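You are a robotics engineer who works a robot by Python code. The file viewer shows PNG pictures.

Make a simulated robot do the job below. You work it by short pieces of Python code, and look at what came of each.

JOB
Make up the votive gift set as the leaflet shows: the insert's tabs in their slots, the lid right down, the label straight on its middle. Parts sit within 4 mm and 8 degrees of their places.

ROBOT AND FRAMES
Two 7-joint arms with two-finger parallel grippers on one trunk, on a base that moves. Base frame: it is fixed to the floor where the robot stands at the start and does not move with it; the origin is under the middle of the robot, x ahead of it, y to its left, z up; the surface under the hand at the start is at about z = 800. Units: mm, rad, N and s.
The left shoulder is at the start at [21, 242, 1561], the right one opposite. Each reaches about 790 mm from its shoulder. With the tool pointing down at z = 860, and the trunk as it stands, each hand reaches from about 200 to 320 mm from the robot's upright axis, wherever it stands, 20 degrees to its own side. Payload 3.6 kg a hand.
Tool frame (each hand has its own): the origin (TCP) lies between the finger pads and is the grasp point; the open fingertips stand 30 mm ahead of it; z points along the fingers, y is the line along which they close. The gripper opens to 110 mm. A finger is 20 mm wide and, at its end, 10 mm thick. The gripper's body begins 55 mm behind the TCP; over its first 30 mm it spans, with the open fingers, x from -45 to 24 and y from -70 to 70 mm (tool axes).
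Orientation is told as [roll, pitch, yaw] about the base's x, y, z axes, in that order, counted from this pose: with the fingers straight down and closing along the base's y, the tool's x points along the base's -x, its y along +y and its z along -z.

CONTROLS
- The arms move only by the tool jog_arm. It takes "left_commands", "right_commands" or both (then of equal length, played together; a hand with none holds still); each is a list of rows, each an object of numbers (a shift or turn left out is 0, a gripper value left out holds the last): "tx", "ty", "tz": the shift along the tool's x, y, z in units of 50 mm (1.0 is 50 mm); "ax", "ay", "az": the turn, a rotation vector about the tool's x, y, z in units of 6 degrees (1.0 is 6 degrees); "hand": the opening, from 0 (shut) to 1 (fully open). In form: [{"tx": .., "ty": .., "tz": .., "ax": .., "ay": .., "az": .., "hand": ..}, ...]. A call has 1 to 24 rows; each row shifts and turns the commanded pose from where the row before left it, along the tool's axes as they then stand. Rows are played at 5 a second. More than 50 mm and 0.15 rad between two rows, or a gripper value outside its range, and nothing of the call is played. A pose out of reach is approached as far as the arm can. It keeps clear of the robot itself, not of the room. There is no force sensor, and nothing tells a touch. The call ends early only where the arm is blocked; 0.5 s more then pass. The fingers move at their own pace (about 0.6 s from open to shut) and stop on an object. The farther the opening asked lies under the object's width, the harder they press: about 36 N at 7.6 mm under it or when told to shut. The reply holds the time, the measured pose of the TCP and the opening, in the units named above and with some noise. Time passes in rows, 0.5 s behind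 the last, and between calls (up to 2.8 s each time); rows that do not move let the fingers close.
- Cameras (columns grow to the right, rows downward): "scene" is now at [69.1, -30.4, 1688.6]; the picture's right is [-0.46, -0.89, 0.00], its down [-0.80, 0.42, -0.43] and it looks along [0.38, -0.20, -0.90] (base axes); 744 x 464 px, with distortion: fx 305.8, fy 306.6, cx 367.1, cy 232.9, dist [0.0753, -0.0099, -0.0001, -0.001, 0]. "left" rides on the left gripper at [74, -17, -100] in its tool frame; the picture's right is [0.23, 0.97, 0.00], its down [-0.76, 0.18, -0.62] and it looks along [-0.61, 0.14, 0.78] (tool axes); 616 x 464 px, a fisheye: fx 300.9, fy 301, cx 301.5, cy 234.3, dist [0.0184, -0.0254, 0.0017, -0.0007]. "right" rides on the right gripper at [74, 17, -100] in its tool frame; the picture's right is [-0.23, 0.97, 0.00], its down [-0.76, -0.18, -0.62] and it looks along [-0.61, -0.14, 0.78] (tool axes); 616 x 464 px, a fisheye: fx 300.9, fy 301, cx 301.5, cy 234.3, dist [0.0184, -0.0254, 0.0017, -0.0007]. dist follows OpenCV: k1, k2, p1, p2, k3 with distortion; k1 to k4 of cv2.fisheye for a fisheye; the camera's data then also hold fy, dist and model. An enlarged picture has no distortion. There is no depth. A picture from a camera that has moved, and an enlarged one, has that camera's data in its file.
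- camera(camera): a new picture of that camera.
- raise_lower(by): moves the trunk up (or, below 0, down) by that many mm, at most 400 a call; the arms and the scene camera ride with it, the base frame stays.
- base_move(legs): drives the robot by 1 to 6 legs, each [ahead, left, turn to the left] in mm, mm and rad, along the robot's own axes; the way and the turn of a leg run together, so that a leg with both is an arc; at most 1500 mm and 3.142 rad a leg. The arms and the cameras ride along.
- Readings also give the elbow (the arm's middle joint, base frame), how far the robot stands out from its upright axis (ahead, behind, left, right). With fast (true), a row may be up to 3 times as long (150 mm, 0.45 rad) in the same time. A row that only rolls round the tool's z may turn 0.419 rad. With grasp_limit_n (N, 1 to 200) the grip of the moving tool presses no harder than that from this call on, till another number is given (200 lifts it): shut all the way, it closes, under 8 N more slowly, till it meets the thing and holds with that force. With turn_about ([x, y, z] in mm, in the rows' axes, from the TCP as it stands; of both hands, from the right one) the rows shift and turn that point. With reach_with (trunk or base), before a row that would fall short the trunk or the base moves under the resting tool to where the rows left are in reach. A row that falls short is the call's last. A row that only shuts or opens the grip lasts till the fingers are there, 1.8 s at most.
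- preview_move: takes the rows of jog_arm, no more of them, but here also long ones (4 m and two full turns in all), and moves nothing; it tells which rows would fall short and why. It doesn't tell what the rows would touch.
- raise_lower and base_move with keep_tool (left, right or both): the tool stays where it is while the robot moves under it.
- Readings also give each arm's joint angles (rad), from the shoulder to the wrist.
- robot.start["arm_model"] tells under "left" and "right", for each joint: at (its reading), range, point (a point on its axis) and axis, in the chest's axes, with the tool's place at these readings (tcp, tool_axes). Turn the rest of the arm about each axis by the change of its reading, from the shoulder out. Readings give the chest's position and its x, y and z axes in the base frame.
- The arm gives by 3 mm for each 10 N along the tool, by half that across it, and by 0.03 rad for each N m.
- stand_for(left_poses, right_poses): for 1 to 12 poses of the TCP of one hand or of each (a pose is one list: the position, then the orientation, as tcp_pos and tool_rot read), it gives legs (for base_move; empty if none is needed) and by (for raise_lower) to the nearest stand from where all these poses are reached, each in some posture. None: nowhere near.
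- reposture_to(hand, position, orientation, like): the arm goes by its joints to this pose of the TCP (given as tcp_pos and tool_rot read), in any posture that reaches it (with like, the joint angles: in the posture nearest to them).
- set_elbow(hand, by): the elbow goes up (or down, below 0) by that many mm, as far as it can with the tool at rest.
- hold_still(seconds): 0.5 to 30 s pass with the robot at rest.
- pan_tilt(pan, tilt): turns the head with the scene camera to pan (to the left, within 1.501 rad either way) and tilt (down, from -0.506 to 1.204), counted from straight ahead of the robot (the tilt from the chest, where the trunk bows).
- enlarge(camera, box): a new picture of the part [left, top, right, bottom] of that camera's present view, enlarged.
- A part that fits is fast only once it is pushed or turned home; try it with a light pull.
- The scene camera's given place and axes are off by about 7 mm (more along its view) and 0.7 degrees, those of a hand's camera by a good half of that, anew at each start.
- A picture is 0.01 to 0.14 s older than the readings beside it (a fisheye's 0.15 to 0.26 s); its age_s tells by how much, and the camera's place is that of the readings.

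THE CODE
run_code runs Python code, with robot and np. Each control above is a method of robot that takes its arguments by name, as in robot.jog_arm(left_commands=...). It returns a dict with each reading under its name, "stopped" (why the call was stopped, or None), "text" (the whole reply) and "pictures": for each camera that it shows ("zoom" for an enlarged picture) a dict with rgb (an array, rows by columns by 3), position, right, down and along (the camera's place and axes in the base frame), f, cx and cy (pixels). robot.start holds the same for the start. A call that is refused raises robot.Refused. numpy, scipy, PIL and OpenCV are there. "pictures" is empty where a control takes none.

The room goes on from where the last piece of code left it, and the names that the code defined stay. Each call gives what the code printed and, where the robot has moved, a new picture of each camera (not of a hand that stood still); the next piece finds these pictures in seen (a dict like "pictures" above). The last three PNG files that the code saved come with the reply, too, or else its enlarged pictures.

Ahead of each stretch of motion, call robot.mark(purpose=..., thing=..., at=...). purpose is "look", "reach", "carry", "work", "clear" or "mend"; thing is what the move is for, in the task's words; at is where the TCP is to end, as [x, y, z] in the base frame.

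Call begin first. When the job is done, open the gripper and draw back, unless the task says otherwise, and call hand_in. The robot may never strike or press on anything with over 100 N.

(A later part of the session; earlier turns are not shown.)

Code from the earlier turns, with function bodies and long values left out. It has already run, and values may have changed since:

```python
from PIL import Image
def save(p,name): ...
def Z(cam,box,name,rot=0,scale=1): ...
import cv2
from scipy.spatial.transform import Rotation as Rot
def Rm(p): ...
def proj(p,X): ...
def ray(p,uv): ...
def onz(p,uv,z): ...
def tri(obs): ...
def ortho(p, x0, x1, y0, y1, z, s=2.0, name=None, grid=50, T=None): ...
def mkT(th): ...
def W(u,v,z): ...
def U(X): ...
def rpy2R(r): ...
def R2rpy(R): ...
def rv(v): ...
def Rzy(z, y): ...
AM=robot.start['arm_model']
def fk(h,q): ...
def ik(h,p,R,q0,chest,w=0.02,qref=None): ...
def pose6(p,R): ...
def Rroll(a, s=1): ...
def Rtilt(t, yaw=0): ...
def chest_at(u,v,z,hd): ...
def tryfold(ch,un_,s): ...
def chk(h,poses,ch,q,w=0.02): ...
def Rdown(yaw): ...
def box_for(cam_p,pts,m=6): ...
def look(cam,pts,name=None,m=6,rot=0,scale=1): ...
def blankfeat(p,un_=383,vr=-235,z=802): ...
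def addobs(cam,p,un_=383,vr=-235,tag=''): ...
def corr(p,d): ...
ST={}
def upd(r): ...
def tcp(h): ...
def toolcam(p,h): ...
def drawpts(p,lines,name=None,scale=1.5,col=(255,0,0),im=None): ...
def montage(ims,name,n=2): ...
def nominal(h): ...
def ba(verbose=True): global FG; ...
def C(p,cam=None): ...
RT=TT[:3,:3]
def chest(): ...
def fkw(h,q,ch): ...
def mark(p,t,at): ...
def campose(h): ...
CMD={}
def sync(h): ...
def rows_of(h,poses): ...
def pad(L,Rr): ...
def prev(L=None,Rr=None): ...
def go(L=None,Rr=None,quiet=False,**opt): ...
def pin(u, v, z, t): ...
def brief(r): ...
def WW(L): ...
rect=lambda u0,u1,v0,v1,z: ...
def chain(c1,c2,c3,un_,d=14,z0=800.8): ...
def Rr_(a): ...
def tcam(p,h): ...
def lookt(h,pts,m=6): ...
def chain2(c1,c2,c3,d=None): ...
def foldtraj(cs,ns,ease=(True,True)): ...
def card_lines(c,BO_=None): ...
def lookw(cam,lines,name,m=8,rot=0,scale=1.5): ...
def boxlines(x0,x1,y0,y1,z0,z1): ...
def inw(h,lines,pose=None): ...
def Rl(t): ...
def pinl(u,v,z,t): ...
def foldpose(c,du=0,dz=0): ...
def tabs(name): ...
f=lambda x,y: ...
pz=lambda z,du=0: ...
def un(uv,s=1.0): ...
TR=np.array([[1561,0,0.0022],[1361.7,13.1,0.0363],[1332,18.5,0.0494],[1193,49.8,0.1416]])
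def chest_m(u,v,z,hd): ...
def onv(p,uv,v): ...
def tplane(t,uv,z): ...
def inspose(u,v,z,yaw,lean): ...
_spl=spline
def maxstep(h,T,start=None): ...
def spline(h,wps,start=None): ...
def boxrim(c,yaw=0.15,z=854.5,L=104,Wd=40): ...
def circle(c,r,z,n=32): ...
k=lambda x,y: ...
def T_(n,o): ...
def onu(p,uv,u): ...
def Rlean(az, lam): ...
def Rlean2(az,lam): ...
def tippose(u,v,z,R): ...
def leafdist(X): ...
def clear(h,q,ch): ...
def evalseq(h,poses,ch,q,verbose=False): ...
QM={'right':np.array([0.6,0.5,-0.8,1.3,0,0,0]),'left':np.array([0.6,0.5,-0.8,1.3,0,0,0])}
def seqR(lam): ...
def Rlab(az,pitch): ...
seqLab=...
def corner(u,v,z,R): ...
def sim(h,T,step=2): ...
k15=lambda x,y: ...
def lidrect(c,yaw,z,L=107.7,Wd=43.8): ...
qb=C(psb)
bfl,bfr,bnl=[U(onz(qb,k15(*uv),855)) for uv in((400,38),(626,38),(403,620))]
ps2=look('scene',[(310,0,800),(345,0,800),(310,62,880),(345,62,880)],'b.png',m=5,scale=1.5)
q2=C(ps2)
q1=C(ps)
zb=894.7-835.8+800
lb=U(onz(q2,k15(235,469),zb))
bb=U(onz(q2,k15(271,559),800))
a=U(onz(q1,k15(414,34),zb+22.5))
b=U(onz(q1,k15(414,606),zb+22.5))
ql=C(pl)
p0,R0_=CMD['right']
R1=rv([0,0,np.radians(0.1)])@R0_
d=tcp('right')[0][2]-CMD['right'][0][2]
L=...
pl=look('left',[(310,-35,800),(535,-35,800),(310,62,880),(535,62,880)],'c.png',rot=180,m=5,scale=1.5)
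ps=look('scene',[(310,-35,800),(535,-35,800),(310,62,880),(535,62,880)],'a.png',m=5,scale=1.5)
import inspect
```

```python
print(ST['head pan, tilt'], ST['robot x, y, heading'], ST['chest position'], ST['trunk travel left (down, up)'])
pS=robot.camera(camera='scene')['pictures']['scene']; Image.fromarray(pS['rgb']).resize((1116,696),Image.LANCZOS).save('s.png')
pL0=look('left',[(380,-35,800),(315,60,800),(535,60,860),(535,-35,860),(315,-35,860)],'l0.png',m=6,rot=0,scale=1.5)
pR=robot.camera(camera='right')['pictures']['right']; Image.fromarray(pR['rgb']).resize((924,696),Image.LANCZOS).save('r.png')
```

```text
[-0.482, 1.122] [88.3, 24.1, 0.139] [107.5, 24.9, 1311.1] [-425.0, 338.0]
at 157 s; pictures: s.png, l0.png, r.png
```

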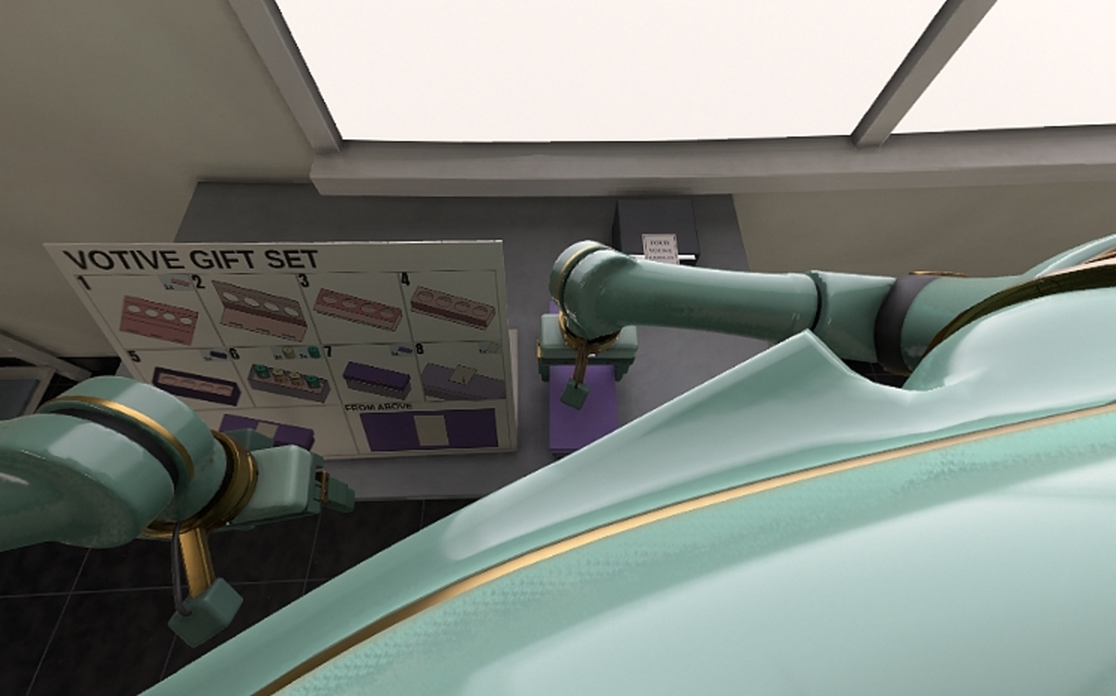

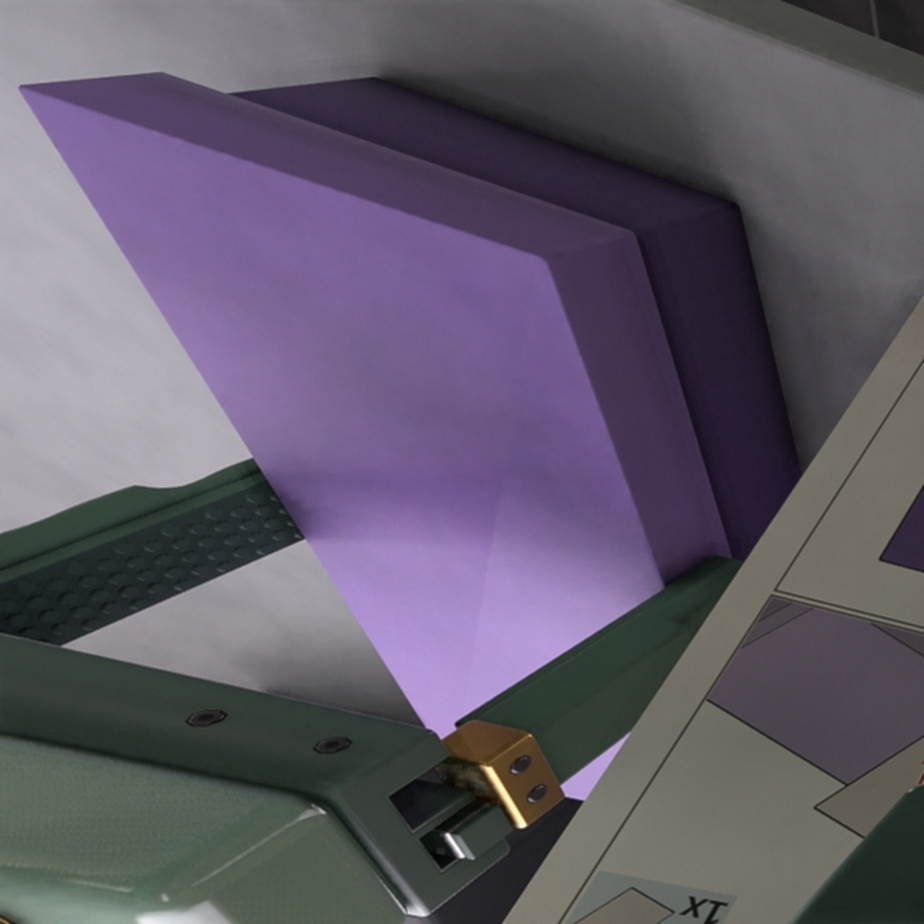

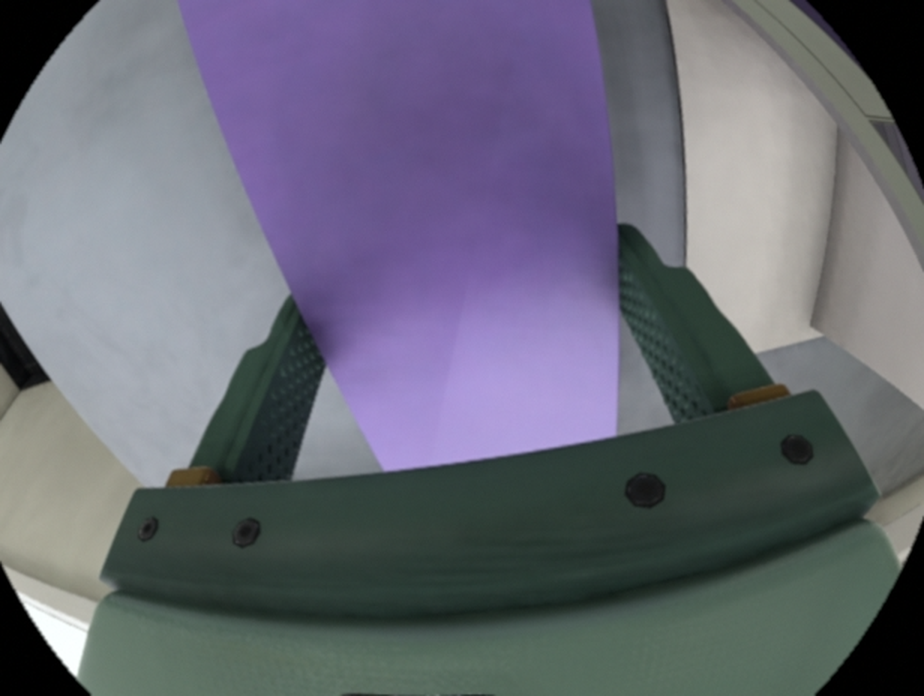

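```python
p0,R0=CMD['right']; u0=U(p0)
cL=robot.camera(camera='left')['pictures']['left']
bx=box_for(cL,[W(*p) for p in [(380,-35,800),(315,60,800),(400,60,860),(315,-35,860)]],6)
pa=Z('left',bx,'a.png')
mark('work','lid',W(u0[0],u0[1],873.7))
T=[(W(u0[0],u0[1],870.5),R0,None),(W(u0[0],u0[1],873.7),R0,None)]
go(None,T)
pb=Z('left',bx,'b.png')
A=pa['rgb'].astype(float);B=pb['rgb'].astype(float)
Image.fromarray(np.clip(128+3*(B-A),0,255).astype(np.uint8)).save('d.png')
```

```text
left [240.8 306.8 976.9] d [-0.8 -0.6  1.1] dR [ -0.06   0.05 -19.91] gap 80.3 q [ 1.37  0.74 -1.91  2.36  1.56 -1.63  1.86] elb [ 126.  564. 1240.]
right [424.   15.5 873.2] d [-0.5  2.1 -0.5] dR [  0.11   0.02 -19.88] gap 88.2 q [ 0.3   0.69 -0.89  2.07  1.28 -2.01  2.14] elb [ 374. -269. 1070.]
chest [  93.    59.8 1311.2] t 157.6
at 158 s; pictures: scene, a.png, b.png, d.png
```

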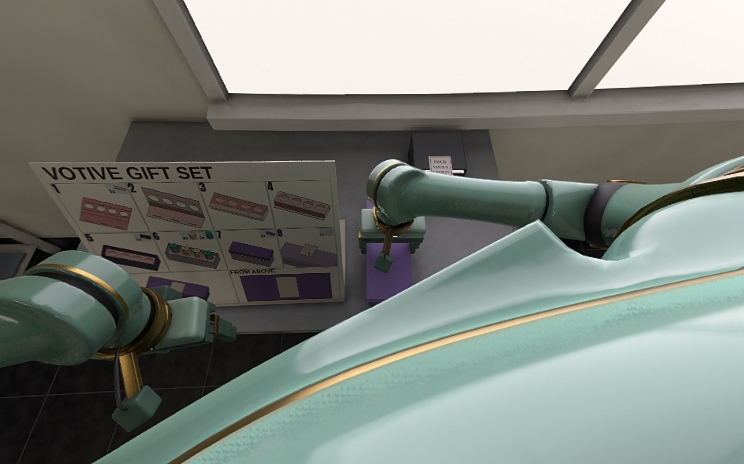

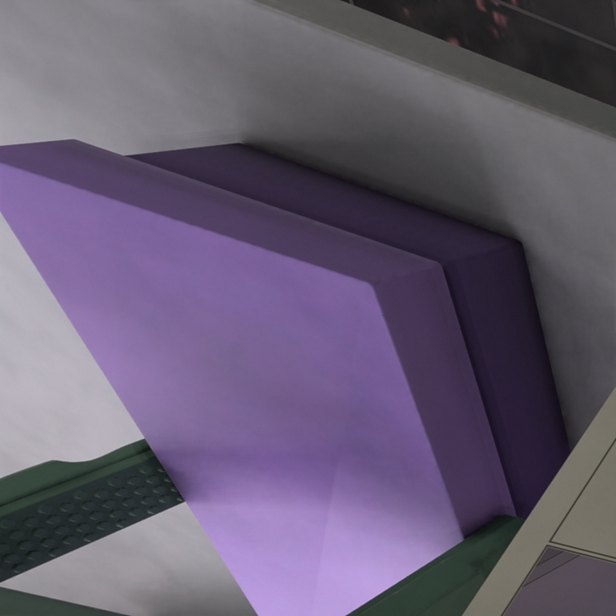

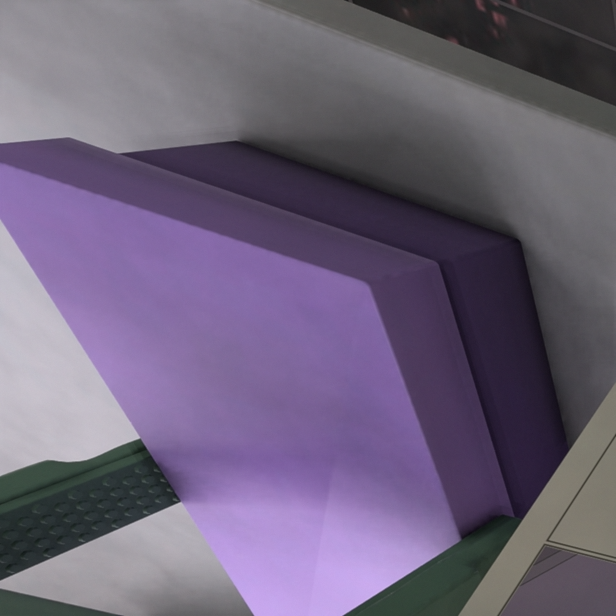

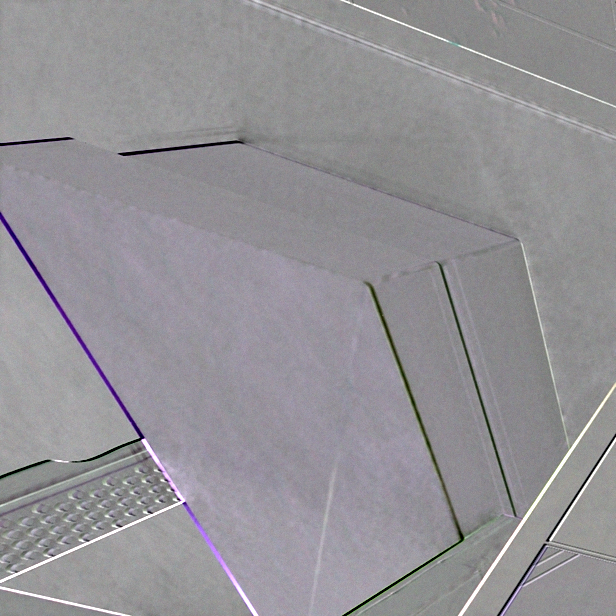

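```python
import types
used={}
for n,fn in list(globals().items()):
    if isinstance(fn,types.FunctionType) and fn.__globals__ is globals():
        def names(c):
            s=set(c.co_names)
            for k_ in c.co_consts:
                if isinstance(k_,types.CodeType): s|=names(k_)
            return s
        for g in names(fn.__code__):
            if g in globals() and not isinstance(globals()[g],(types.FunctionType,types.ModuleType,type)): used.setdefault(g,[]).append(n)
print({k_:v[:4] for k_,v in used.items()})
```

```text
{'robot': ['Z', 'look', 'mark', 'campose'], 'T': ['proj', 'ortho', 'R2rpy', 'fk'], 'RT': ['W', 'U', 'Rzy', 'chest_at'], 'R0': ['rpy2R', 'R2rpy'], 'AM': ['fk', 'ik', 'tryfold', 'chk'], 'x': ['ik', 'ba'], 'r_': ['ik', 'pose6', 'ba', 'rows_of'], 'L1': ['chain', 'chain2'], 'L2': ['chain', 'chain2'], 'rng': ['tryfold'], 'seq': ['tryfold'], 'TT': ['blankfeat'], 'OBS': ['addobs', 'ba'], 'CAL': ['ba', 'C', 'tcam'], 'FG': ['ba'], 'FO': ['ba'], 'ST': ['upd', 'tcp', 'chest', 'brief'], 'CMD': ['sync', 'rows_of', 'brief', 'go'], 'YB': ['Rr_', 'Rl'], 'LB': ['chain2'], 'DG': ['chain2'], 'BO': ['foldpose', 'card_lines'], 'RB': ['foldpose', 'card_lines'], 'L3': ['card_lines'], 'p0': ['pz'], 'TR': ['chest_m'], 'IB': ['inspose'], 'QM': ['evalseq']}
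at 158 s; pictures: none, as the robot has not moved
```

```python
R0=np.diag([-1.,1,-1])
print(tcp('right')[1].round(3)); 
ga=cv2.cvtColor(pa['rgb'],cv2.COLOR_RGB2GRAY).astype(np.float32); gb=cv2.cvtColor(pb['rgb'],cv2.COLOR_RGB2GRAY).astype(np.float32)
pts=np.array([[243,144],[521,241],[76,140],[373,282],[441,264],[560,545],[492,20]],np.float32)
n_,st,er=cv2.calcOpticalFlowPyrLK(ga.astype(np.uint8),gb.astype(np.uint8),pts.reshape(-1,1,2),None,winSize=(25,25),maxLevel=2)
print((n_.reshape(-1,2)-pts).round(2))
pa['cam']='left'
for nm,X in [('box corner R',(319,-25,800)),('box corner L',(319.5,55,800)),('lid top R',(315,-30,857.5)),('lid top L',(315.5,59,857.5))]:
    a=proj(C(pa),W(*X)); b=proj(C(pa),W(X[0],X[1],X[2]+1)); print(nm,a.round(1),(b-a).round(2))
```

```text
[[-0.94   0.34   0.001]
 [ 0.34   0.94   0.002]
 [-0.     0.002 -1.   ]]
[[-0.81 -1.95]
 [-1.9  -1.1 ]
 [-4.9  -1.45]
 [-2.94 -1.03]
 [-2.79 -0.98]
 [-2.62 -0.84]
 [-0.5   0.1 ]]
box corner R [230.5 138.8] [-3.53  0.37]
box corner L [516.2 238.9] [-2.36  0.66]
lid top R [-57.7 140.1] [-5.73  0.47]
lid top L [362.4 276.7] [-3.51  0.96]
at 158 s; pictures: none, as the robot has not moved
```

```python
Rg=CMD['right'][1]
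print([U(campose('right')[0]).round(1) for _ in range(3)])
go(None,[(W(u0[0],u0[1],876.7),Rg,None)])
pc_=Z('left',bx,'c.png')
gc=cv2.cvtColor(pc_['rgb'],cv2.COLOR_RGB2GRAY)
n_,st,er=cv2.calcOpticalFlowPyrLK(gb.astype(np.uint8),gc,pts.reshape(-1,1,2),None,winSize=(25,25),maxLevel=2)
print((n_.reshape(-1,2)-pts).round(2))
Image.fromarray(np.clip(128+3*(pc_['rgb'].astype(float)-pb['rgb']),0,255).astype(np.uint8)).save('d.png')
```

```text
[array([424. ,  13.7, 874.2]), array([424. ,  13.7, 874.2]), array([424. ,  13.7, 874.2])]
left [240.9 306.8 976.9] d [-0.7 -0.6  1.1] dR [ 0.    0.08 -0.06] gap 80.3 q [ 1.37  0.74 -1.91  2.36  1.56 -1.63  1.86] elb [ 126.  564. 1240.]
right [424.4  13.4 875.8] d [-0.1  0.  -0.9] dR [ 0.11 -0.   -0.03] gap 88.2 q [ 0.31  0.7  -0.89  2.08  1.29 -2.02  2.15] elb [ 375. -275. 1069.]
chest [  93.1   59.7 1311.4] t 158.2
[[ -1.38   0.3 ]
 [  0.8   -0.14]
 [-19.48   3.05]
 [-15.5    5.35]
 [-12.58   4.67]
 [  0.98  -0.5 ]
 [  0.24  -0.29]]
at 158 s; pictures: scene, right, c.png, d.png
```

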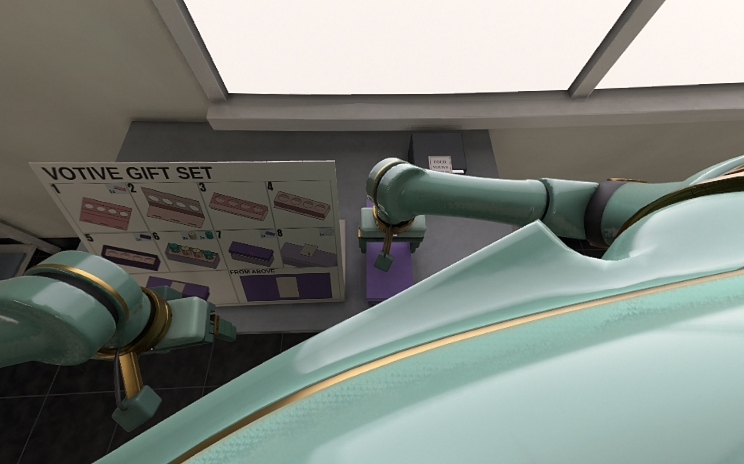

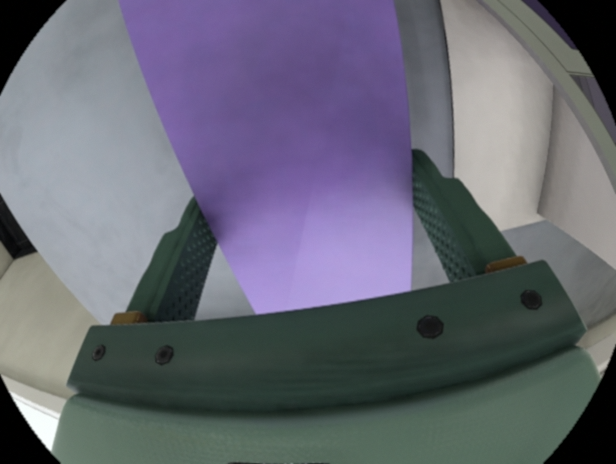

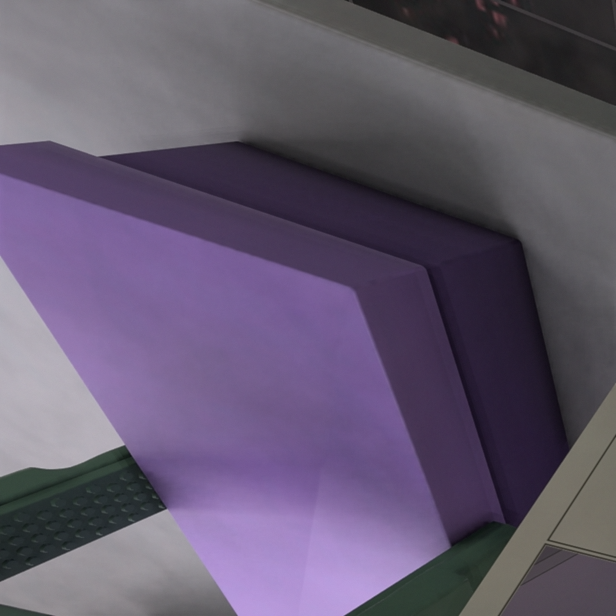

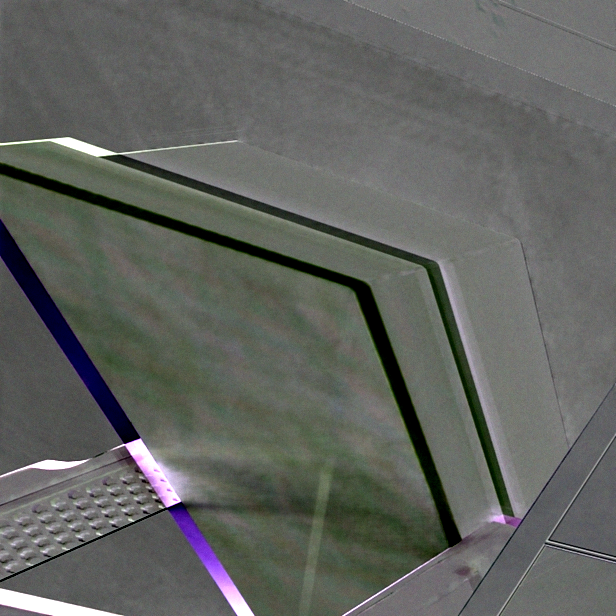

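```python
def pose_from(p,h):
    n=nominal(h); A_=Rm(p).T@Rm(n); u_,_,vt=np.linalg.svd(A_); R_=u_@vt
    return np.array(p['position'])-R_@n['position'],R_
pR2=robot.camera(camera='right')['pictures']['right']
for p_ in (pR,pR2):
    a_,R_=pose_from(p_,'right'); print(U(a_).round(2),np.degrees(U(Rot.from_matrix(R_@Rg.T).as_rotvec())).round(2))
pS2=look('scene',[(310,-35,800),(310,65,800),(400,65,860),(400,-35,860)],'s2.png',m=4,scale=1.3)
Image.fromarray(np.clip(128+3*(pR2['rgb'].astype(float)-pR['rgb']),0,255).astype(np.uint8)).resize((924,696)).save('d.png')
```

```text
[424.18  13.48 870.44] [ 0.08  0.03 -0.36]
[424.83  13.74 877.64] [ 0.09 -0.06 -0.14]
at 158 s; pictures: s2.png, d.png
```

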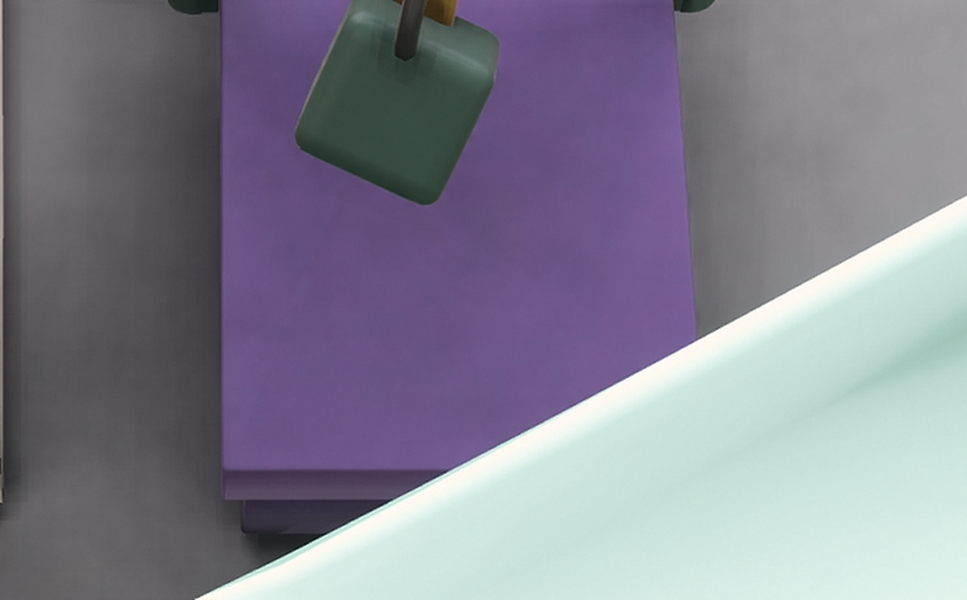

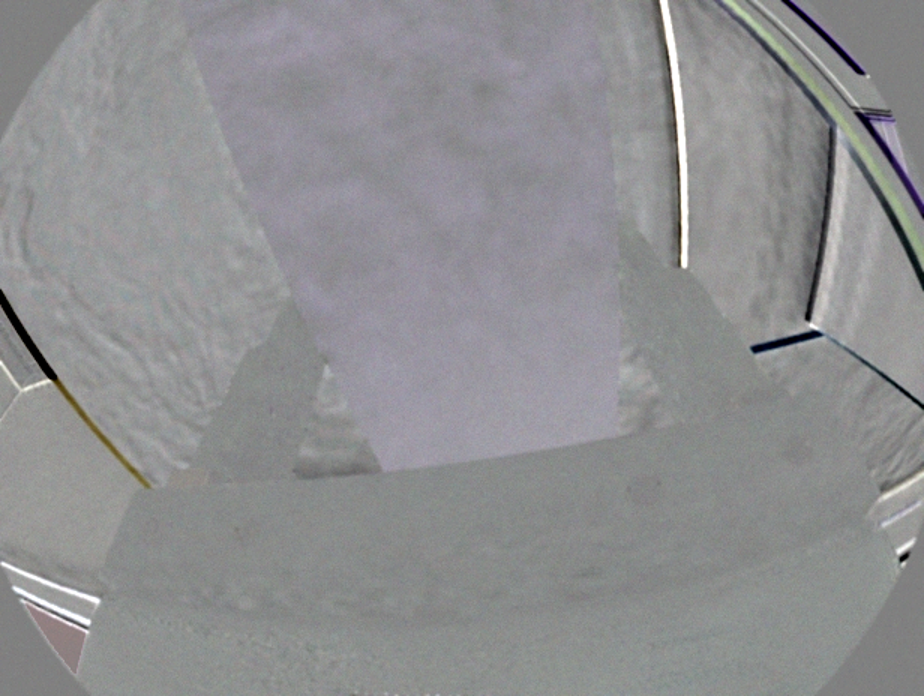

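```python
mark('work','lid',W(u0[0],u0[1],871))
zs=[884,892,894,891,884,878]
r=go(None,[(W(u0[0],u0[1],z_),Rg,None) for z_ in zs])
zz=(U(tcp('right')[0])[2]+U(campose('right')[0])[2])/2
print('z',zz)
if zz<881:
    r=go(None,[(W(u0[0],u0[1],z_),Rg,None) for z_ in [871,865.5,862.3,862.3]])
    print(U(campose('right')[0]).round(1))
    pd_=Z('left',bx,'a2.png'); print(pd_.get('age_s'))
    gd=cv2.cvtColor(pd_['rgb'],cv2.COLOR_RGB2GRAY)
    n_,st,er=cv2.calcOpticalFlowPyrLK(ga.astype(np.uint8),gd,pts.reshape(-1,1,2),None,winSize=(25,25),maxLevel=2)
    print((n_.reshape(-1,2)-pts).round(2))
    pS2=look('scene',[(310,-35,800),(310,65,800),(400,65,860),(400,-35,860)],'s2.png',m=4,scale=1.3)
```

```text
left [240.9 306.7 976.9] d [-0.7 -0.7  1.1] dR [ 0.    0.08 -0.06] gap 80.3 q [ 1.37  0.74 -1.91  2.36  1.56 -1.63  1.86] elb [ 126.  564. 1240.]
right [424.2  14.8 878. ] d [-0.4  1.4  0. ] dR [ 0.    0.   -0.03] gap 88.2 q [ 0.31  0.7  -0.9   2.08  1.3  -2.02  2.15] elb [ 378. -272. 1070.]
chest [  93.1   59.7 1311.4] t 159.7
z 878.7641446297907
left [240.7 307.9 974. ] d [-0.9  0.5 -1.8] dR [ 0.02 -0.03 -0.06] gap 80.3 q [ 1.37  0.74 -1.91  2.36  1.56 -1.63  1.86] elb [ 126.  564. 1240.]
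right [423.5  14.5 870. ] d [-1.   1.1  7.7] dR [ 0.17 -0.29  0.03] gap 88.4 q [ 0.3   0.69 -0.9   2.06  1.26 -1.99  2.12] elb [ 380. -271. 1066.]
chest [  93.2   59.2 1311.6] t 160.6
[423.3  14.8 870.7]
0.193
[[ 0.65  1.14]
 [-0.02  1.36]
 [ 1.15 -0.36]
 [ 1.15 -0.31]
 [ 0.85 -0.3 ]
 [-0.82  0.23]
 [ 0.09 -0.21]]
at 161 s; pictures: scene, right, a2.png, s2.png
```

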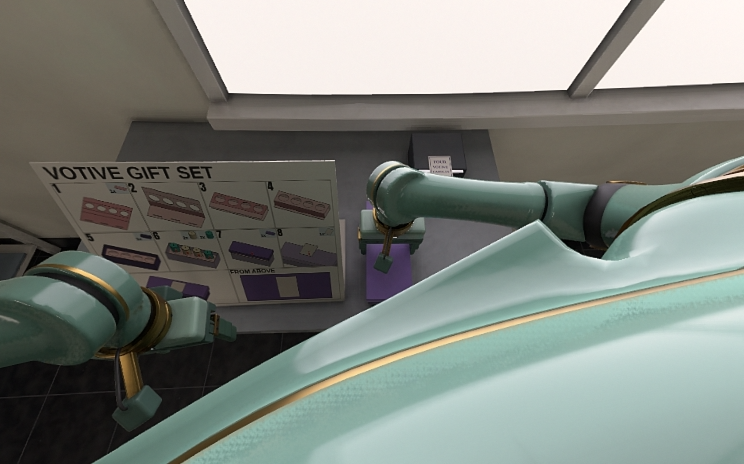

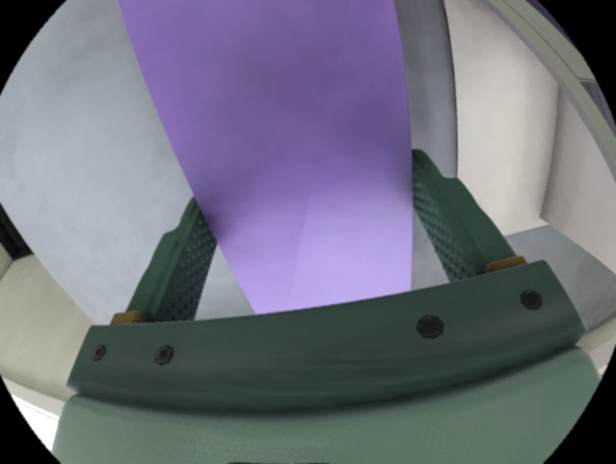

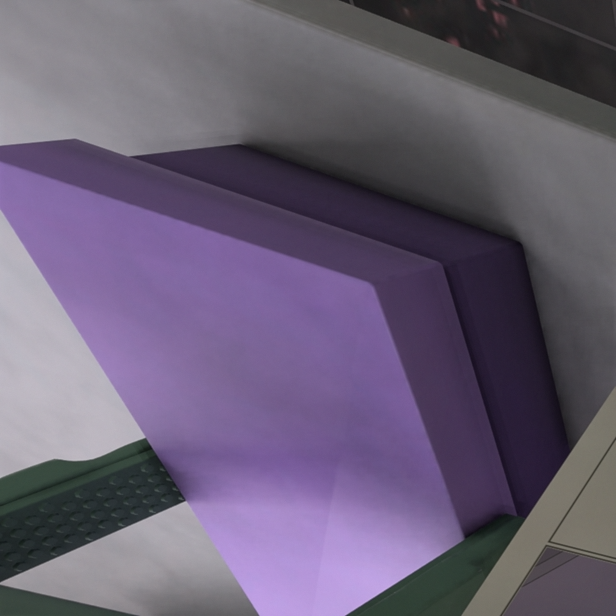

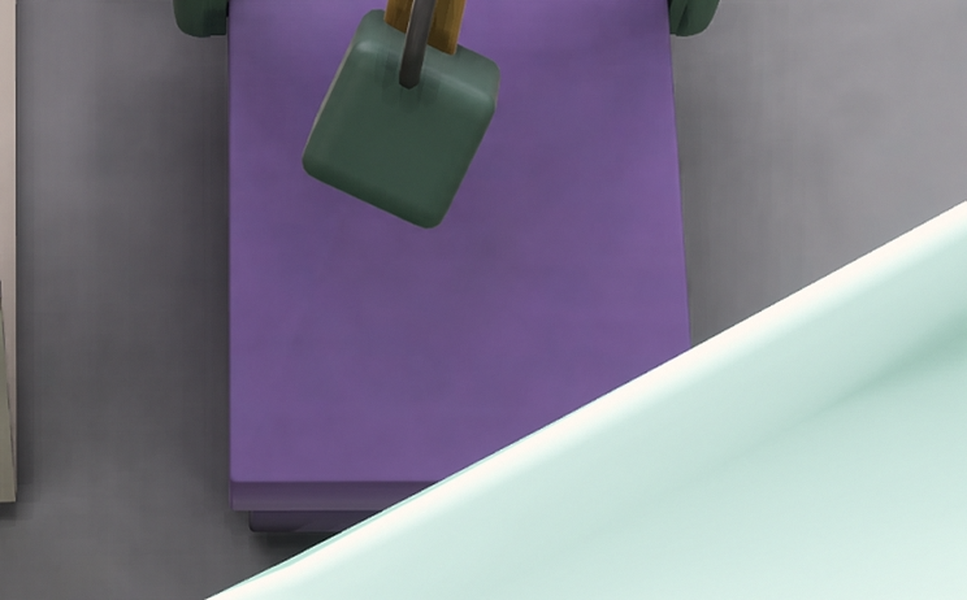

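```python
print(type(seqLab))
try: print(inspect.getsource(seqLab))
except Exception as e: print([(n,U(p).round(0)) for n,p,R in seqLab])
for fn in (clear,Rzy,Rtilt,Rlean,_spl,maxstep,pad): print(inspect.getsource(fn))
print(TR, QM, AM['right']['range'], AM['left']['range'])
```

```text
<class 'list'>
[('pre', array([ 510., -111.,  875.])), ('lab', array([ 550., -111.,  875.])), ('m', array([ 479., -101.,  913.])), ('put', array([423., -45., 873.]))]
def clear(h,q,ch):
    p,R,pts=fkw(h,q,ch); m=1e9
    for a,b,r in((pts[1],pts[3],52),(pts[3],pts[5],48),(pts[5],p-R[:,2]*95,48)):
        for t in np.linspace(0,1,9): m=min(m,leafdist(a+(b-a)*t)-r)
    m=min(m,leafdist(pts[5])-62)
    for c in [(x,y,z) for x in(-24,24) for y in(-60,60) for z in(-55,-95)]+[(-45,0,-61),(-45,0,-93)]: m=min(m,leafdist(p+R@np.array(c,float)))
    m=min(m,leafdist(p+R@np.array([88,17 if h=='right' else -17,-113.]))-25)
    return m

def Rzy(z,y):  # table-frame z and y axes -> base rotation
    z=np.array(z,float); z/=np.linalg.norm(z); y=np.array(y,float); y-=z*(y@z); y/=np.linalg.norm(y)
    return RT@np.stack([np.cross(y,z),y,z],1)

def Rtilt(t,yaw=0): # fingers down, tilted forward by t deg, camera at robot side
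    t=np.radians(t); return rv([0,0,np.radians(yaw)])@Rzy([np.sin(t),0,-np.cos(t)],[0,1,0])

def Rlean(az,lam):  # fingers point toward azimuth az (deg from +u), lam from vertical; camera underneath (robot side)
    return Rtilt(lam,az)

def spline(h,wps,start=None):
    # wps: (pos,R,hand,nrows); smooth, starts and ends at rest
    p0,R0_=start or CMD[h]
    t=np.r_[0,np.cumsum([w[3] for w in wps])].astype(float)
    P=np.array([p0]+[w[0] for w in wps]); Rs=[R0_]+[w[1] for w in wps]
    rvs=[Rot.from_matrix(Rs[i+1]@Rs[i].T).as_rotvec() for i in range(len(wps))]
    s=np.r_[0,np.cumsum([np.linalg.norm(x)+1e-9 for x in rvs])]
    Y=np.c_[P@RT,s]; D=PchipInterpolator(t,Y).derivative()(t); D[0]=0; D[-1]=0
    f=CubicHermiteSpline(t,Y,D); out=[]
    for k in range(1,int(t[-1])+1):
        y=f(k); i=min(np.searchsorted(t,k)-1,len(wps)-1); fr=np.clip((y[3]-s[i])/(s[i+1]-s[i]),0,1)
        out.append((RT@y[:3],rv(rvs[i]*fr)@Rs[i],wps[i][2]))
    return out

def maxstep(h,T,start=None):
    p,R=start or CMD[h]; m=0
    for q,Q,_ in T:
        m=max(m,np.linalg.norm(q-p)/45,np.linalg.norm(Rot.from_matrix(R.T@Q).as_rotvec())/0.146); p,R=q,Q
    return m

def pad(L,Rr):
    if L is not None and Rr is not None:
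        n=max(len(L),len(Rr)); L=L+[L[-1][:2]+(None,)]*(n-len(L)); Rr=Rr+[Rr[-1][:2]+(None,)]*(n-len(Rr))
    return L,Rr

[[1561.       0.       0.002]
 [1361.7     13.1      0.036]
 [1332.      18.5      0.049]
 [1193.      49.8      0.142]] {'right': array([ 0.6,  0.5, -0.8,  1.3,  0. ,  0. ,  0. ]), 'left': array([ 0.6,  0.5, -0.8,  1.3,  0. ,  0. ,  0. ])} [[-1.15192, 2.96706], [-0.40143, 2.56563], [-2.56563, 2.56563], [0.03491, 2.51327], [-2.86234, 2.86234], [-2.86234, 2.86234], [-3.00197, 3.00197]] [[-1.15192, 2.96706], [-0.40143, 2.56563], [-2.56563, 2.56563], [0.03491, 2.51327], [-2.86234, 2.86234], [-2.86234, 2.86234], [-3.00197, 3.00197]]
at 161 s; pictures: none, as the robot has not moved
```

```python
def Rpin(yaw,lean): return RT@rv([np.radians(lean),0,0])@RT.T@Rdown(yaw)   # lean>0: wrist toward -v (right)
for yw in (0,45,90): 
    R_=Rpin(yw,10); print(yw,U(R_[:,0]).round(2),U(R_[:,2]).round(2))
qR0=np.array([0.3,0.5,-0.6,1.7,-0.3,0.8,1.7]); qL0=np.array(ST['left_joint angles'])
for (su,sv,hd,cz) in [(75,-80,19.5,1250),(75,-80,19.5,1311),(75,-130,19.5,1311),(60,-130,19.5,1280),(75,-160,19.5,1311),(75,-130,27.4,1311),(75,-160,27.4,1311),(75,-110,10,1311),(75,-110,0,1311),(75,-200,27.4,1311)]:
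    ch=chest_m(su,sv,cz,hd)
    a=evalseq('right',seqLab,ch,qR0)
    outs=[]
    for yw in (30,60,90):
        b=evalseq('left',[('up',)+tippose(424,45,900,Rpin(yw,10)),('pin',)+tippose(424,45,858,Rpin(yw,10))],ch,qL0)
        outs.append(b[:4])
    print((su,sv,hd,cz),a[:4],outs)
```

```text
0 [-1. -0.  0.] [-0.    0.17 -0.98]
45 [-0.71 -0.7  -0.12] [-0.    0.17 -0.98]
90 [-0.   -0.98 -0.17] [-0.    0.17 -0.98]
(75, -80, 19.5, 1250) (np.float64(0.06), 101, np.float64(0.0), 440) [(np.float64(0.47), 11, np.float64(0.0), 444), (np.float64(0.03), 27, np.float64(0.1), 445), (np.float64(0.03), 28, np.float64(6.1), 452)]
(75, -80, 19.5, 1311) (np.float64(0.07), 101, np.float64(0.0), 499) [(np.float64(0.49), 11, np.float64(0.0), 481), (np.float64(0.11), 27, np.float64(0.0), 481), (np.float64(0.03), 26, np.float64(7.6), 489)]
(75, -130, 19.5, 1311) (np.float64(0.08), 101, np.float64(0.0), 520) [(np.float64(0.61), 11, np.float64(0.0), 467), (np.float64(0.19), 27, np.float64(0.0), 467), (np.float64(0.03), 26, np.float64(6.4), 475)]
(60, -130, 19.5, 1280) (np.float64(0.08), 101, np.float64(0.0), 496) [(np.float64(0.61), 11, np.float64(0.0), 460), (np.float64(0.15), 27, np.float64(0.0), 460), (np.float64(0.03), 28, np.float64(4.1), 465)]
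(75, -160, 19.5, 1311) (np.float64(0.09), 101, np.float64(0.0), 534) [(np.float64(0.69), 11, np.float64(0.0), 461), (np.float64(0.25), 27, np.float64(0.0), 461), (np.float64(0.03), 27, np.float64(5.2), 468)]
(75, -130, 27.4, 1311) (np.float64(0.09), 101, np.float64(0.0), 503) [(np.float64(0.46), 11, np.float64(0.0), 493), (np.float64(0.31), 27, np.float64(0.0), 493), (np.float64(0.03), 29, np.float64(0.1), 493)]
(75, -160, 27.4, 1311) (np.float64(0.1), 101, np.float64(0.0), 517) [(np.float64(0.52), 11, np.float64(0.0), 488), (np.float64(0.37), 27, np.float64(0.0), 488), (np.float64(0.03), 29, np.float64(0.2), 488)]
(75, -110, 10, 1311) (np.float64(0.07), 101, np.float64(0.0), 531) [(np.float64(0.54), 11, np.float64(0.0), 440), (np.float64(0.03), 27, np.float64(0.1), 440), (np.float64(0.03), 24, np.float64(15.8), 459)]
(75, -110, 0, 1311) (np.float64(0.07), 101, np.float64(0.0), 553) [(np.float64(0.42), 11, np.float64(0.0), 406), (np.float64(0.03), 26, np.float64(2.4), 409), (np.float64(0.03), 15, np.float64(24.9), 436)]
(75, -200, 27.4, 1311) (np.float64(0.1), 101, np.float64(0.0), 537) [(np.float64(0.61), 11, np.float64(0.0), 484), (np.float64(0.46), 27, np.float64(0.0), 484), (np.float64(0.03), 29, np.float64(0.4), 485)]
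at 161 s; pictures: none, as the robot has not moved
```

```python
for (su,sv,hd,cz) in [(75,-130,27.4,1311),(75,-130,19.5,1280)]:
    ch=chest_m(su,sv,cz,hd); print((su,sv,hd,cz))
    for q_ in (qR0,np.array([0.3,0.7,-0.9,2.0,1.3,-1.0,2.1]),np.array([0.3,0.7,-0.9,2.0,2.5,-1.0,-1.1]),np.array([0.3,1.0,-1.2,2.0,-1,1.0,2.1])):
        a=evalseq('right',seqLab,ch,q_,True); print()
    for yw in (45,60,75):
        b=evalseq('left',[('up',)+tippose(424,45,900,Rpin(yw,10)),('pin',)+tippose(424,45,858,Rpin(yw,10))],ch,qL0,True)
```

```text
(75, -130, 27.4, 1311)
pre      [-0.25 -0.31 -0.1   1.42  0.47  0.87  0.43] err 0.0 clear 101 reach 494 elb [ 123. -267. 1019.] wr [ 320. -111.  875.]
lab      [-0.13 -0.16 -0.22  1.36  0.75  0.94  0.26] err 0.0 clear 112 reach 503 elb [ 172. -290. 1003.] wr [ 360. -111.  875.]
m        [-0.26  0.51 -0.59  1.84  1.22  0.48  0.4 ] err 0.0 clear 199 reach 410 elb [ 231. -478. 1037.] wr [ 345. -235.  929.]
put      [ 0.54  0.78 -1.54  1.6   0.6   0.53  1.35] err 0.0 clear 189 reach 460 elb [ 415. -450. 1096.] wr [ 423. -232.  906.]

pre      [-0.35 -0.37 -0.05  1.75 -1.53 -0.4   2.97] err 34.4 clear 112 reach 430 elb [  93. -264. 1032.] wr [ 334. -133.  941.]
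lab      [-0.23 -0.37  0.03  1.67 -1.54 -0.36  2.97] err 31.3 clear 117 reach 447 elb [ 123. -251. 1023.] wr [ 371. -131.  936.]
m        [-0.44 -0.02 -0.06  1.84 -1.2   0.33  2.53] err 0.0 clear 199 reach 409 elb [ 110. -376. 1023.] wr [ 345. -235.  929.]
put      [-0.07  0.48 -0.54  1.6  -1.2   0.67  2.63] err 0.0 clear 189 reach 460 elb [ 272. -448. 1026.] wr [ 423. -232.  906.]

pre      [-0.07  0.13 -0.68  1.42  1.04  1.41 -0.04] err 0.0 clear 101 reach 494 elb [ 217. -352.  998.] wr [ 320. -111.  875.]
lab      [ 0.07  0.21 -0.78  1.36  1.18  1.47 -0.05] err 0.0 clear 112 reach 503 elb [ 265. -354. 1001.] wr [ 360. -111.  875.]
m        [ 0.1   0.76 -1.13  1.84  1.41  0.96  0.22] err 0.0 clear 199 reach 410 elb [ 335. -489. 1067.] wr [ 345. -235.  929.]
put      [ 0.67  0.78 -1.73  1.6   0.78  0.62  1.19] err 0.0 clear 189 reach 460 elb [ 435. -439. 1108.] wr [ 423. -232.  906.]

pre      [-0.25 -0.31 -0.1   1.42  0.47  0.87  0.43] err 0.0 clear 101 reach 494 elb [ 123. -267. 1019.] wr [ 320. -111.  875.]
lab      [-0.13 -0.16 -0.22  1.36  0.75  0.94  0.26] err 0.0 clear 112 reach 503 elb [ 172. -290. 1003.] wr [ 360. -111.  875.]
m        [-0.26  0.51 -0.59  1.84  1.22  0.48  0.4 ] err 0.0 clear 199 reach 410 elb [ 230. -478. 1037.] wr [ 345. -235.  929.]
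put      [ 0.54  0.78 -1.54  1.6   0.6   0.53  1.35] err 0.0 clear 189 reach 460 elb [ 415. -450. 1096.] wr [ 423. -232.  906.]

up       [ 1.1   0.09 -1.57  1.52  1.62 -2.02  2.43] err 0.0 clear 31 reach 475 elb [ 241.  229. 1151.] wr [ 424.    7. 1117.]
pin      [ 0.86  0.06 -1.37  1.42  1.38 -2.1   2.29] err 0.0 clear 14 reach 493 elb [ 209.  199. 1095.] wr [ 424.    7. 1075.]
up       [ 1.11  0.09 -1.57  1.52  1.62 -2.01  2.69] err 0.0 clear 33 reach 475 elb [ 242.  229. 1152.] wr [ 424.    7. 1117.]
pin      [ 0.86  0.06 -1.37  1.42  1.38 -2.09  2.56] err 0.0 clear 27 reach 493 elb [ 209.  200. 1096.] wr [ 424.    7. 1075.]
up       [ 1.11  0.09 -1.58  1.52  1.62 -2.01  2.95] err 0.0 clear 29 reach 475 elb [ 243.  229. 1154.] wr [ 424.    7. 1117.]
pin      [ 0.86  0.06 -1.37  1.42  1.38 -2.09  2.82] err 0.0 clear 30 reach 493 elb [ 210.  200. 1096.] wr [ 424.    7. 1075.]
(75, -130, 19.5, 1280)
pre      [-0.24 -0.32 -0.22  1.5   0.55  0.76  0.34] err 0.0 clear 101 reach 479 elb [ 105. -266.  991.] wr [ 320. -111.  875.]
lab      [-0.1  -0.19 -0.31  1.44  0.81  0.83  0.17] err 0.0 clear 112 reach 491 elb [ 152. -287.  974.] wr [ 360. -111.  875.]
m        [-0.29  0.27 -0.4   1.92  1.18  0.03  0.47] err 0.1 clear 199 reach 392 elb [ 146. -438.  986.] wr [ 345. -235.  929.]
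put      [ 0.02  0.43 -0.58  1.67  2.05 -0.74  0.11] err 0.0 clear 189 reach 446 elb [ 247. -447.  987.] wr [ 423. -232.  906.]

pre      [-0.32 -0.36 -0.19  1.76 -1.57 -0.42  2.97] err 27.8 clear 110 reach 429 elb [  82. -262. 1000.] wr [ 329. -129.  928.]
lab      [-0.2  -0.36 -0.12  1.67 -1.57 -0.39  2.97] err 25.1 clear 116 reach 446 elb [ 114. -251.  992.] wr [ 367. -128.  923.]
m        [-0.38 -0.07 -0.12  1.92 -1.76  0.42  2.97] err 0.2 clear 199 reach 392 elb [  88. -355.  987.] wr [ 345. -235.  929.]
put      [-0.01  0.38 -0.51  1.67 -1.57  0.82  2.87] err 0.0 clear 189 reach 446 elb [ 234. -438.  982.] wr [ 423. -232.  906.]

pre      [-0.04  0.08 -0.73  1.5   1.08  1.28 -0.11] err 0.0 clear 101 reach 479 elb [ 190. -353.  966.] wr [ 320. -111.  875.]
lab      [ 0.11  0.15 -0.81  1.44  1.22  1.34 -0.13] err 0.0 clear 112 reach 491 elb [ 239. -357.  968.] wr [ 360. -111.  875.]
m        [ 0.19  0.72 -1.13  1.92  1.58  0.79  0.1 ] err 0.0 clear 199 reach 392 elb [ 302. -503. 1029.] wr [ 345. -235.  929.]
put      [ 0.18  0.58 -0.86  1.67  2.33 -0.51 -0.14] err 0.0 clear 189 reach 446 elb [ 295. -470. 1009.] wr [ 423. -232.  906.]

pre      [-0.24 -0.32 -0.22  1.5   0.54  0.76  0.34] err 0.0 clear 101 reach 479 elb [ 104. -266.  991.] wr [ 320. -111.  875.]
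lab      [-0.1  -0.19 -0.31  1.44  0.81  0.83  0.17] err 0.0 clear 112 reach 491 elb [ 152. -286.  974.] wr [ 360. -111.  875.]
m        [-0.29  0.27 -0.4   1.92  1.18  0.03  0.47] err 0.1 clear 199 reach 392 elb [ 146. -438.  986.] wr [ 345. -235.  929.]
put      [ 0.02  0.43 -0.58  1.67  2.05 -0.74  0.11] err 0.0 clear 189 reach 446 elb [ 247. -447.  987.] wr [ 423. -232.  906.]

up       [ 1.22  0.27 -1.6   1.75  1.75 -2.05  2.64] err 0.0 clear 31 reach 430 elb [ 286.  259. 1147.] wr [ 424.    7. 1117.]
pin      [ 0.93  0.24 -1.37  1.67  1.56 -2.22  2.55] err 0.0 clear 14 reach 447 elb [ 248.  236. 1077.] wr [ 424.    7. 1075.]
up       [ 1.23  0.27 -1.61  1.75  1.75 -2.04  2.9 ] err 0.0 clear 33 reach 430 elb [ 287.  260. 1150.] wr [ 424.    7. 1117.]
pin      [ 0.93  0.24 -1.38  1.67  1.56 -2.21  2.82] err 0.0 clear 27 reach 447 elb [ 249.  237. 1079.] wr [ 424.    7. 1075.]
up       [ 1.8   0.04 -2.28  1.75  1.89 -1.2   2.97] err 0.1 clear 29 reach 430 elb [ 339.  209. 1306.] wr [ 424.    7. 1117.]
pin      [ 1.68  0.02 -2.3   1.67  1.8  -1.19  2.97] err 0.2 clear 30 reach 447 elb [ 341.  206. 1268.] wr [ 424.    7. 1075.]
at 161 s; pictures: none, as the robot has not moved
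```

```python
def hand_pts(p,R,gap,h='right'):
    g=gap/2; P=[]
    for y in (-g-12,g+12):
        for x in (-12,12):
            for z in (30,-10,-55): P.append((x,y,z))
    P+=[(x,y,z) for x in(-24,24) for y in(-60,60) for z in(-55,-95)]+[(-45,0,-61),(-45,0,-93)]
    cy=17 if h=='right' else -17
    P+=[(x,cy+y,z) for x in (65,102) for y in (-20,20) for z in (-92,-135)]
    return np.array([U(p+R@np.array(c,float)) for c in P])
def boxd(P,lo,hi):
    d=np.maximum(np.maximum(np.array(lo)-P,P-np.array(hi)),0); return np.linalg.norm(d,axis=-1).min()
def obst(P): return dict(table=round(P[:,2].min()-800),box=round(boxd(P,(315,-31,800),(533,58,858))),disp=round(boxd(P,(570,-172,800),(707,-50,877))),sill=round(731-P[:,0].max()))
chN=chest_m(75,-130,1311,27.4)
qs,_,_,_=ik('right',W(424,13.5,925),Rg,np.array(ST['right_joint angles']),chest())
for tgt in [(490,-111.3,875.5),(480,-111.3,900)]:
    qt,e1,e2,_=ik('right',W(*tgt),Rlab(-0.8,0),np.array([-0.07,0.13,-0.68,1.42,1.04,1.41,-0.04]),chN); print(qs.round(2),qt.round(2),e1)
    for t in np.linspace(0,1,11):
        p,R,pts_=fkw('right',qs+(qt-qs)*t,chN); print(round(t,1),U(p).round(0),U(R[:,2]).round(2),obst(hand_pts(p,R,102)),'wr',U(pts_[5]).round(0))
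```

```text
[ 0.42  0.75 -0.92  2.2   1.49 -2.16  2.32] [-0.11  0.1  -0.69  1.43  0.99  1.45 -0.06] 0.0011036542625299523
0.0 [ 425. -165.  923.] [-0. -0. -1.] {'table': 93, 'box': 79, 'disp': 134, 'sill': 261} wr [ 426. -164. 1113.]
0.1 [ 387. -110.  909.] [-0.2   0.23 -0.95] {'table': 63, 'box': 36, 'disp': 150, 'sill': 281} wr [ 426. -155. 1090.]
0.2 [366. -53. 910.] [-0.3   0.49 -0.82] {'table': 52, 'box': 54, 'disp': 159, 'sill': 294} wr [ 424. -146. 1066.]
0.3 [363.  -2. 922.] [-0.29  0.72 -0.63] {'table': 55, 'box': 0, 'disp': 162, 'sill': 299} wr [ 419. -139. 1041.]
0.4 [379.  38. 937.] [-0.17  0.89 -0.42] {'table': 67, 'box': 9, 'disp': 157, 'sill': 294} wr [ 411. -132. 1016.]
0.5 [408.  59. 949.] [ 0.04  0.98 -0.22] {'table': 81, 'box': 28, 'disp': 147, 'sill': 282} wr [ 401. -126.  991.]
0.6 [444.  60. 955.] [ 0.3   0.95 -0.06] {'table': 89, 'box': 33, 'disp': 130, 'sill': 252} wr [ 387. -121.  966.]
0.7 [478.  39. 949.] [0.57 0.82 0.04] {'table': 82, 'box': 25, 'disp': 110, 'sill': 217} wr [ 370. -117.  942.]
0.8 [501.   0. 933.] [0.8  0.6  0.08] {'table': 63, 'box': 7, 'disp': 80, 'sill': 196} wr [ 350. -113.  918.]
0.9 [507. -52. 907.] [0.95 0.31 0.06] {'table': 40, 'box': 0, 'disp': 29, 'sill': 190} wr [ 327. -111.  896.]
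1.0 [ 490. -111.  875.] [ 1.   -0.01 -0.  ] {'table': 12, 'box': 15, 'disp': 50, 'sill': 211} wr [ 300. -109.  876.]
[ 0.42  0.75 -0.92  2.2   1.49 -2.16  2.32] [-0.16  0.11 -0.68  1.56  1.    1.43 -0.14] 0.00452367965511856
0.0 [ 425. -165.  923.] [-0. -0. -1.] {'table': 93, 'box': 79, 'disp': 134, 'sill': 261} wr [ 426. -164. 1113.]
0.1 [ 384. -110.  911.] [-0.21  0.24 -0.95] {'table': 65, 'box': 39, 'disp': 154, 'sill': 284} wr [ 423. -155. 1091.]
0.2 [358. -53. 916.] [-0.31  0.5  -0.81] {'table': 56, 'box': 61, 'disp': 167, 'sill': 301} wr [ 418. -147. 1069.]
0.3 [352.  -1. 931.] [-0.31  0.73 -0.61] {'table': 63, 'box': 5, 'disp': 175, 'sill': 308} wr [ 411. -140. 1047.]
0.4 [364.  38. 951.] [-0.19  0.9  -0.39] {'table': 81, 'box': 23, 'disp': 174, 'sill': 306} wr [ 401. -133. 1025.]
0.5 [392.  60. 968.] [ 0.01  0.98 -0.18] {'table': 100, 'box': 46, 'disp': 167, 'sill': 297} wr [ 389. -127. 1002.]
0.6 [427.  60. 977.] [ 0.28  0.96 -0.01] {'table': 112, 'box': 55, 'disp': 154, 'sill': 271} wr [ 375. -122.  980.]
0.7 [462.  40. 974.] [0.55 0.83 0.09] {'table': 103, 'box': 46, 'disp': 134, 'sill': 236} wr [ 357. -118.  958.]
0.8 [487.   1. 959.] [0.79 0.6  0.12] {'table': 86, 'box': 31, 'disp': 91, 'sill': 213} wr [ 338. -114.  937.]
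0.9 [495. -52. 933.] [0.95 0.31 0.08] {'table': 64, 'box': 14, 'disp': 40, 'sill': 201} wr [ 315. -111.  918.]
1.0 [ 480. -111.  900.] [ 1.   -0.01  0.  ] {'table': 37, 'box': 39, 'disp': 60, 'sill': 221} wr [ 290. -109.  900.]
at 161 s; pictures: none, as the robot has not moved
```

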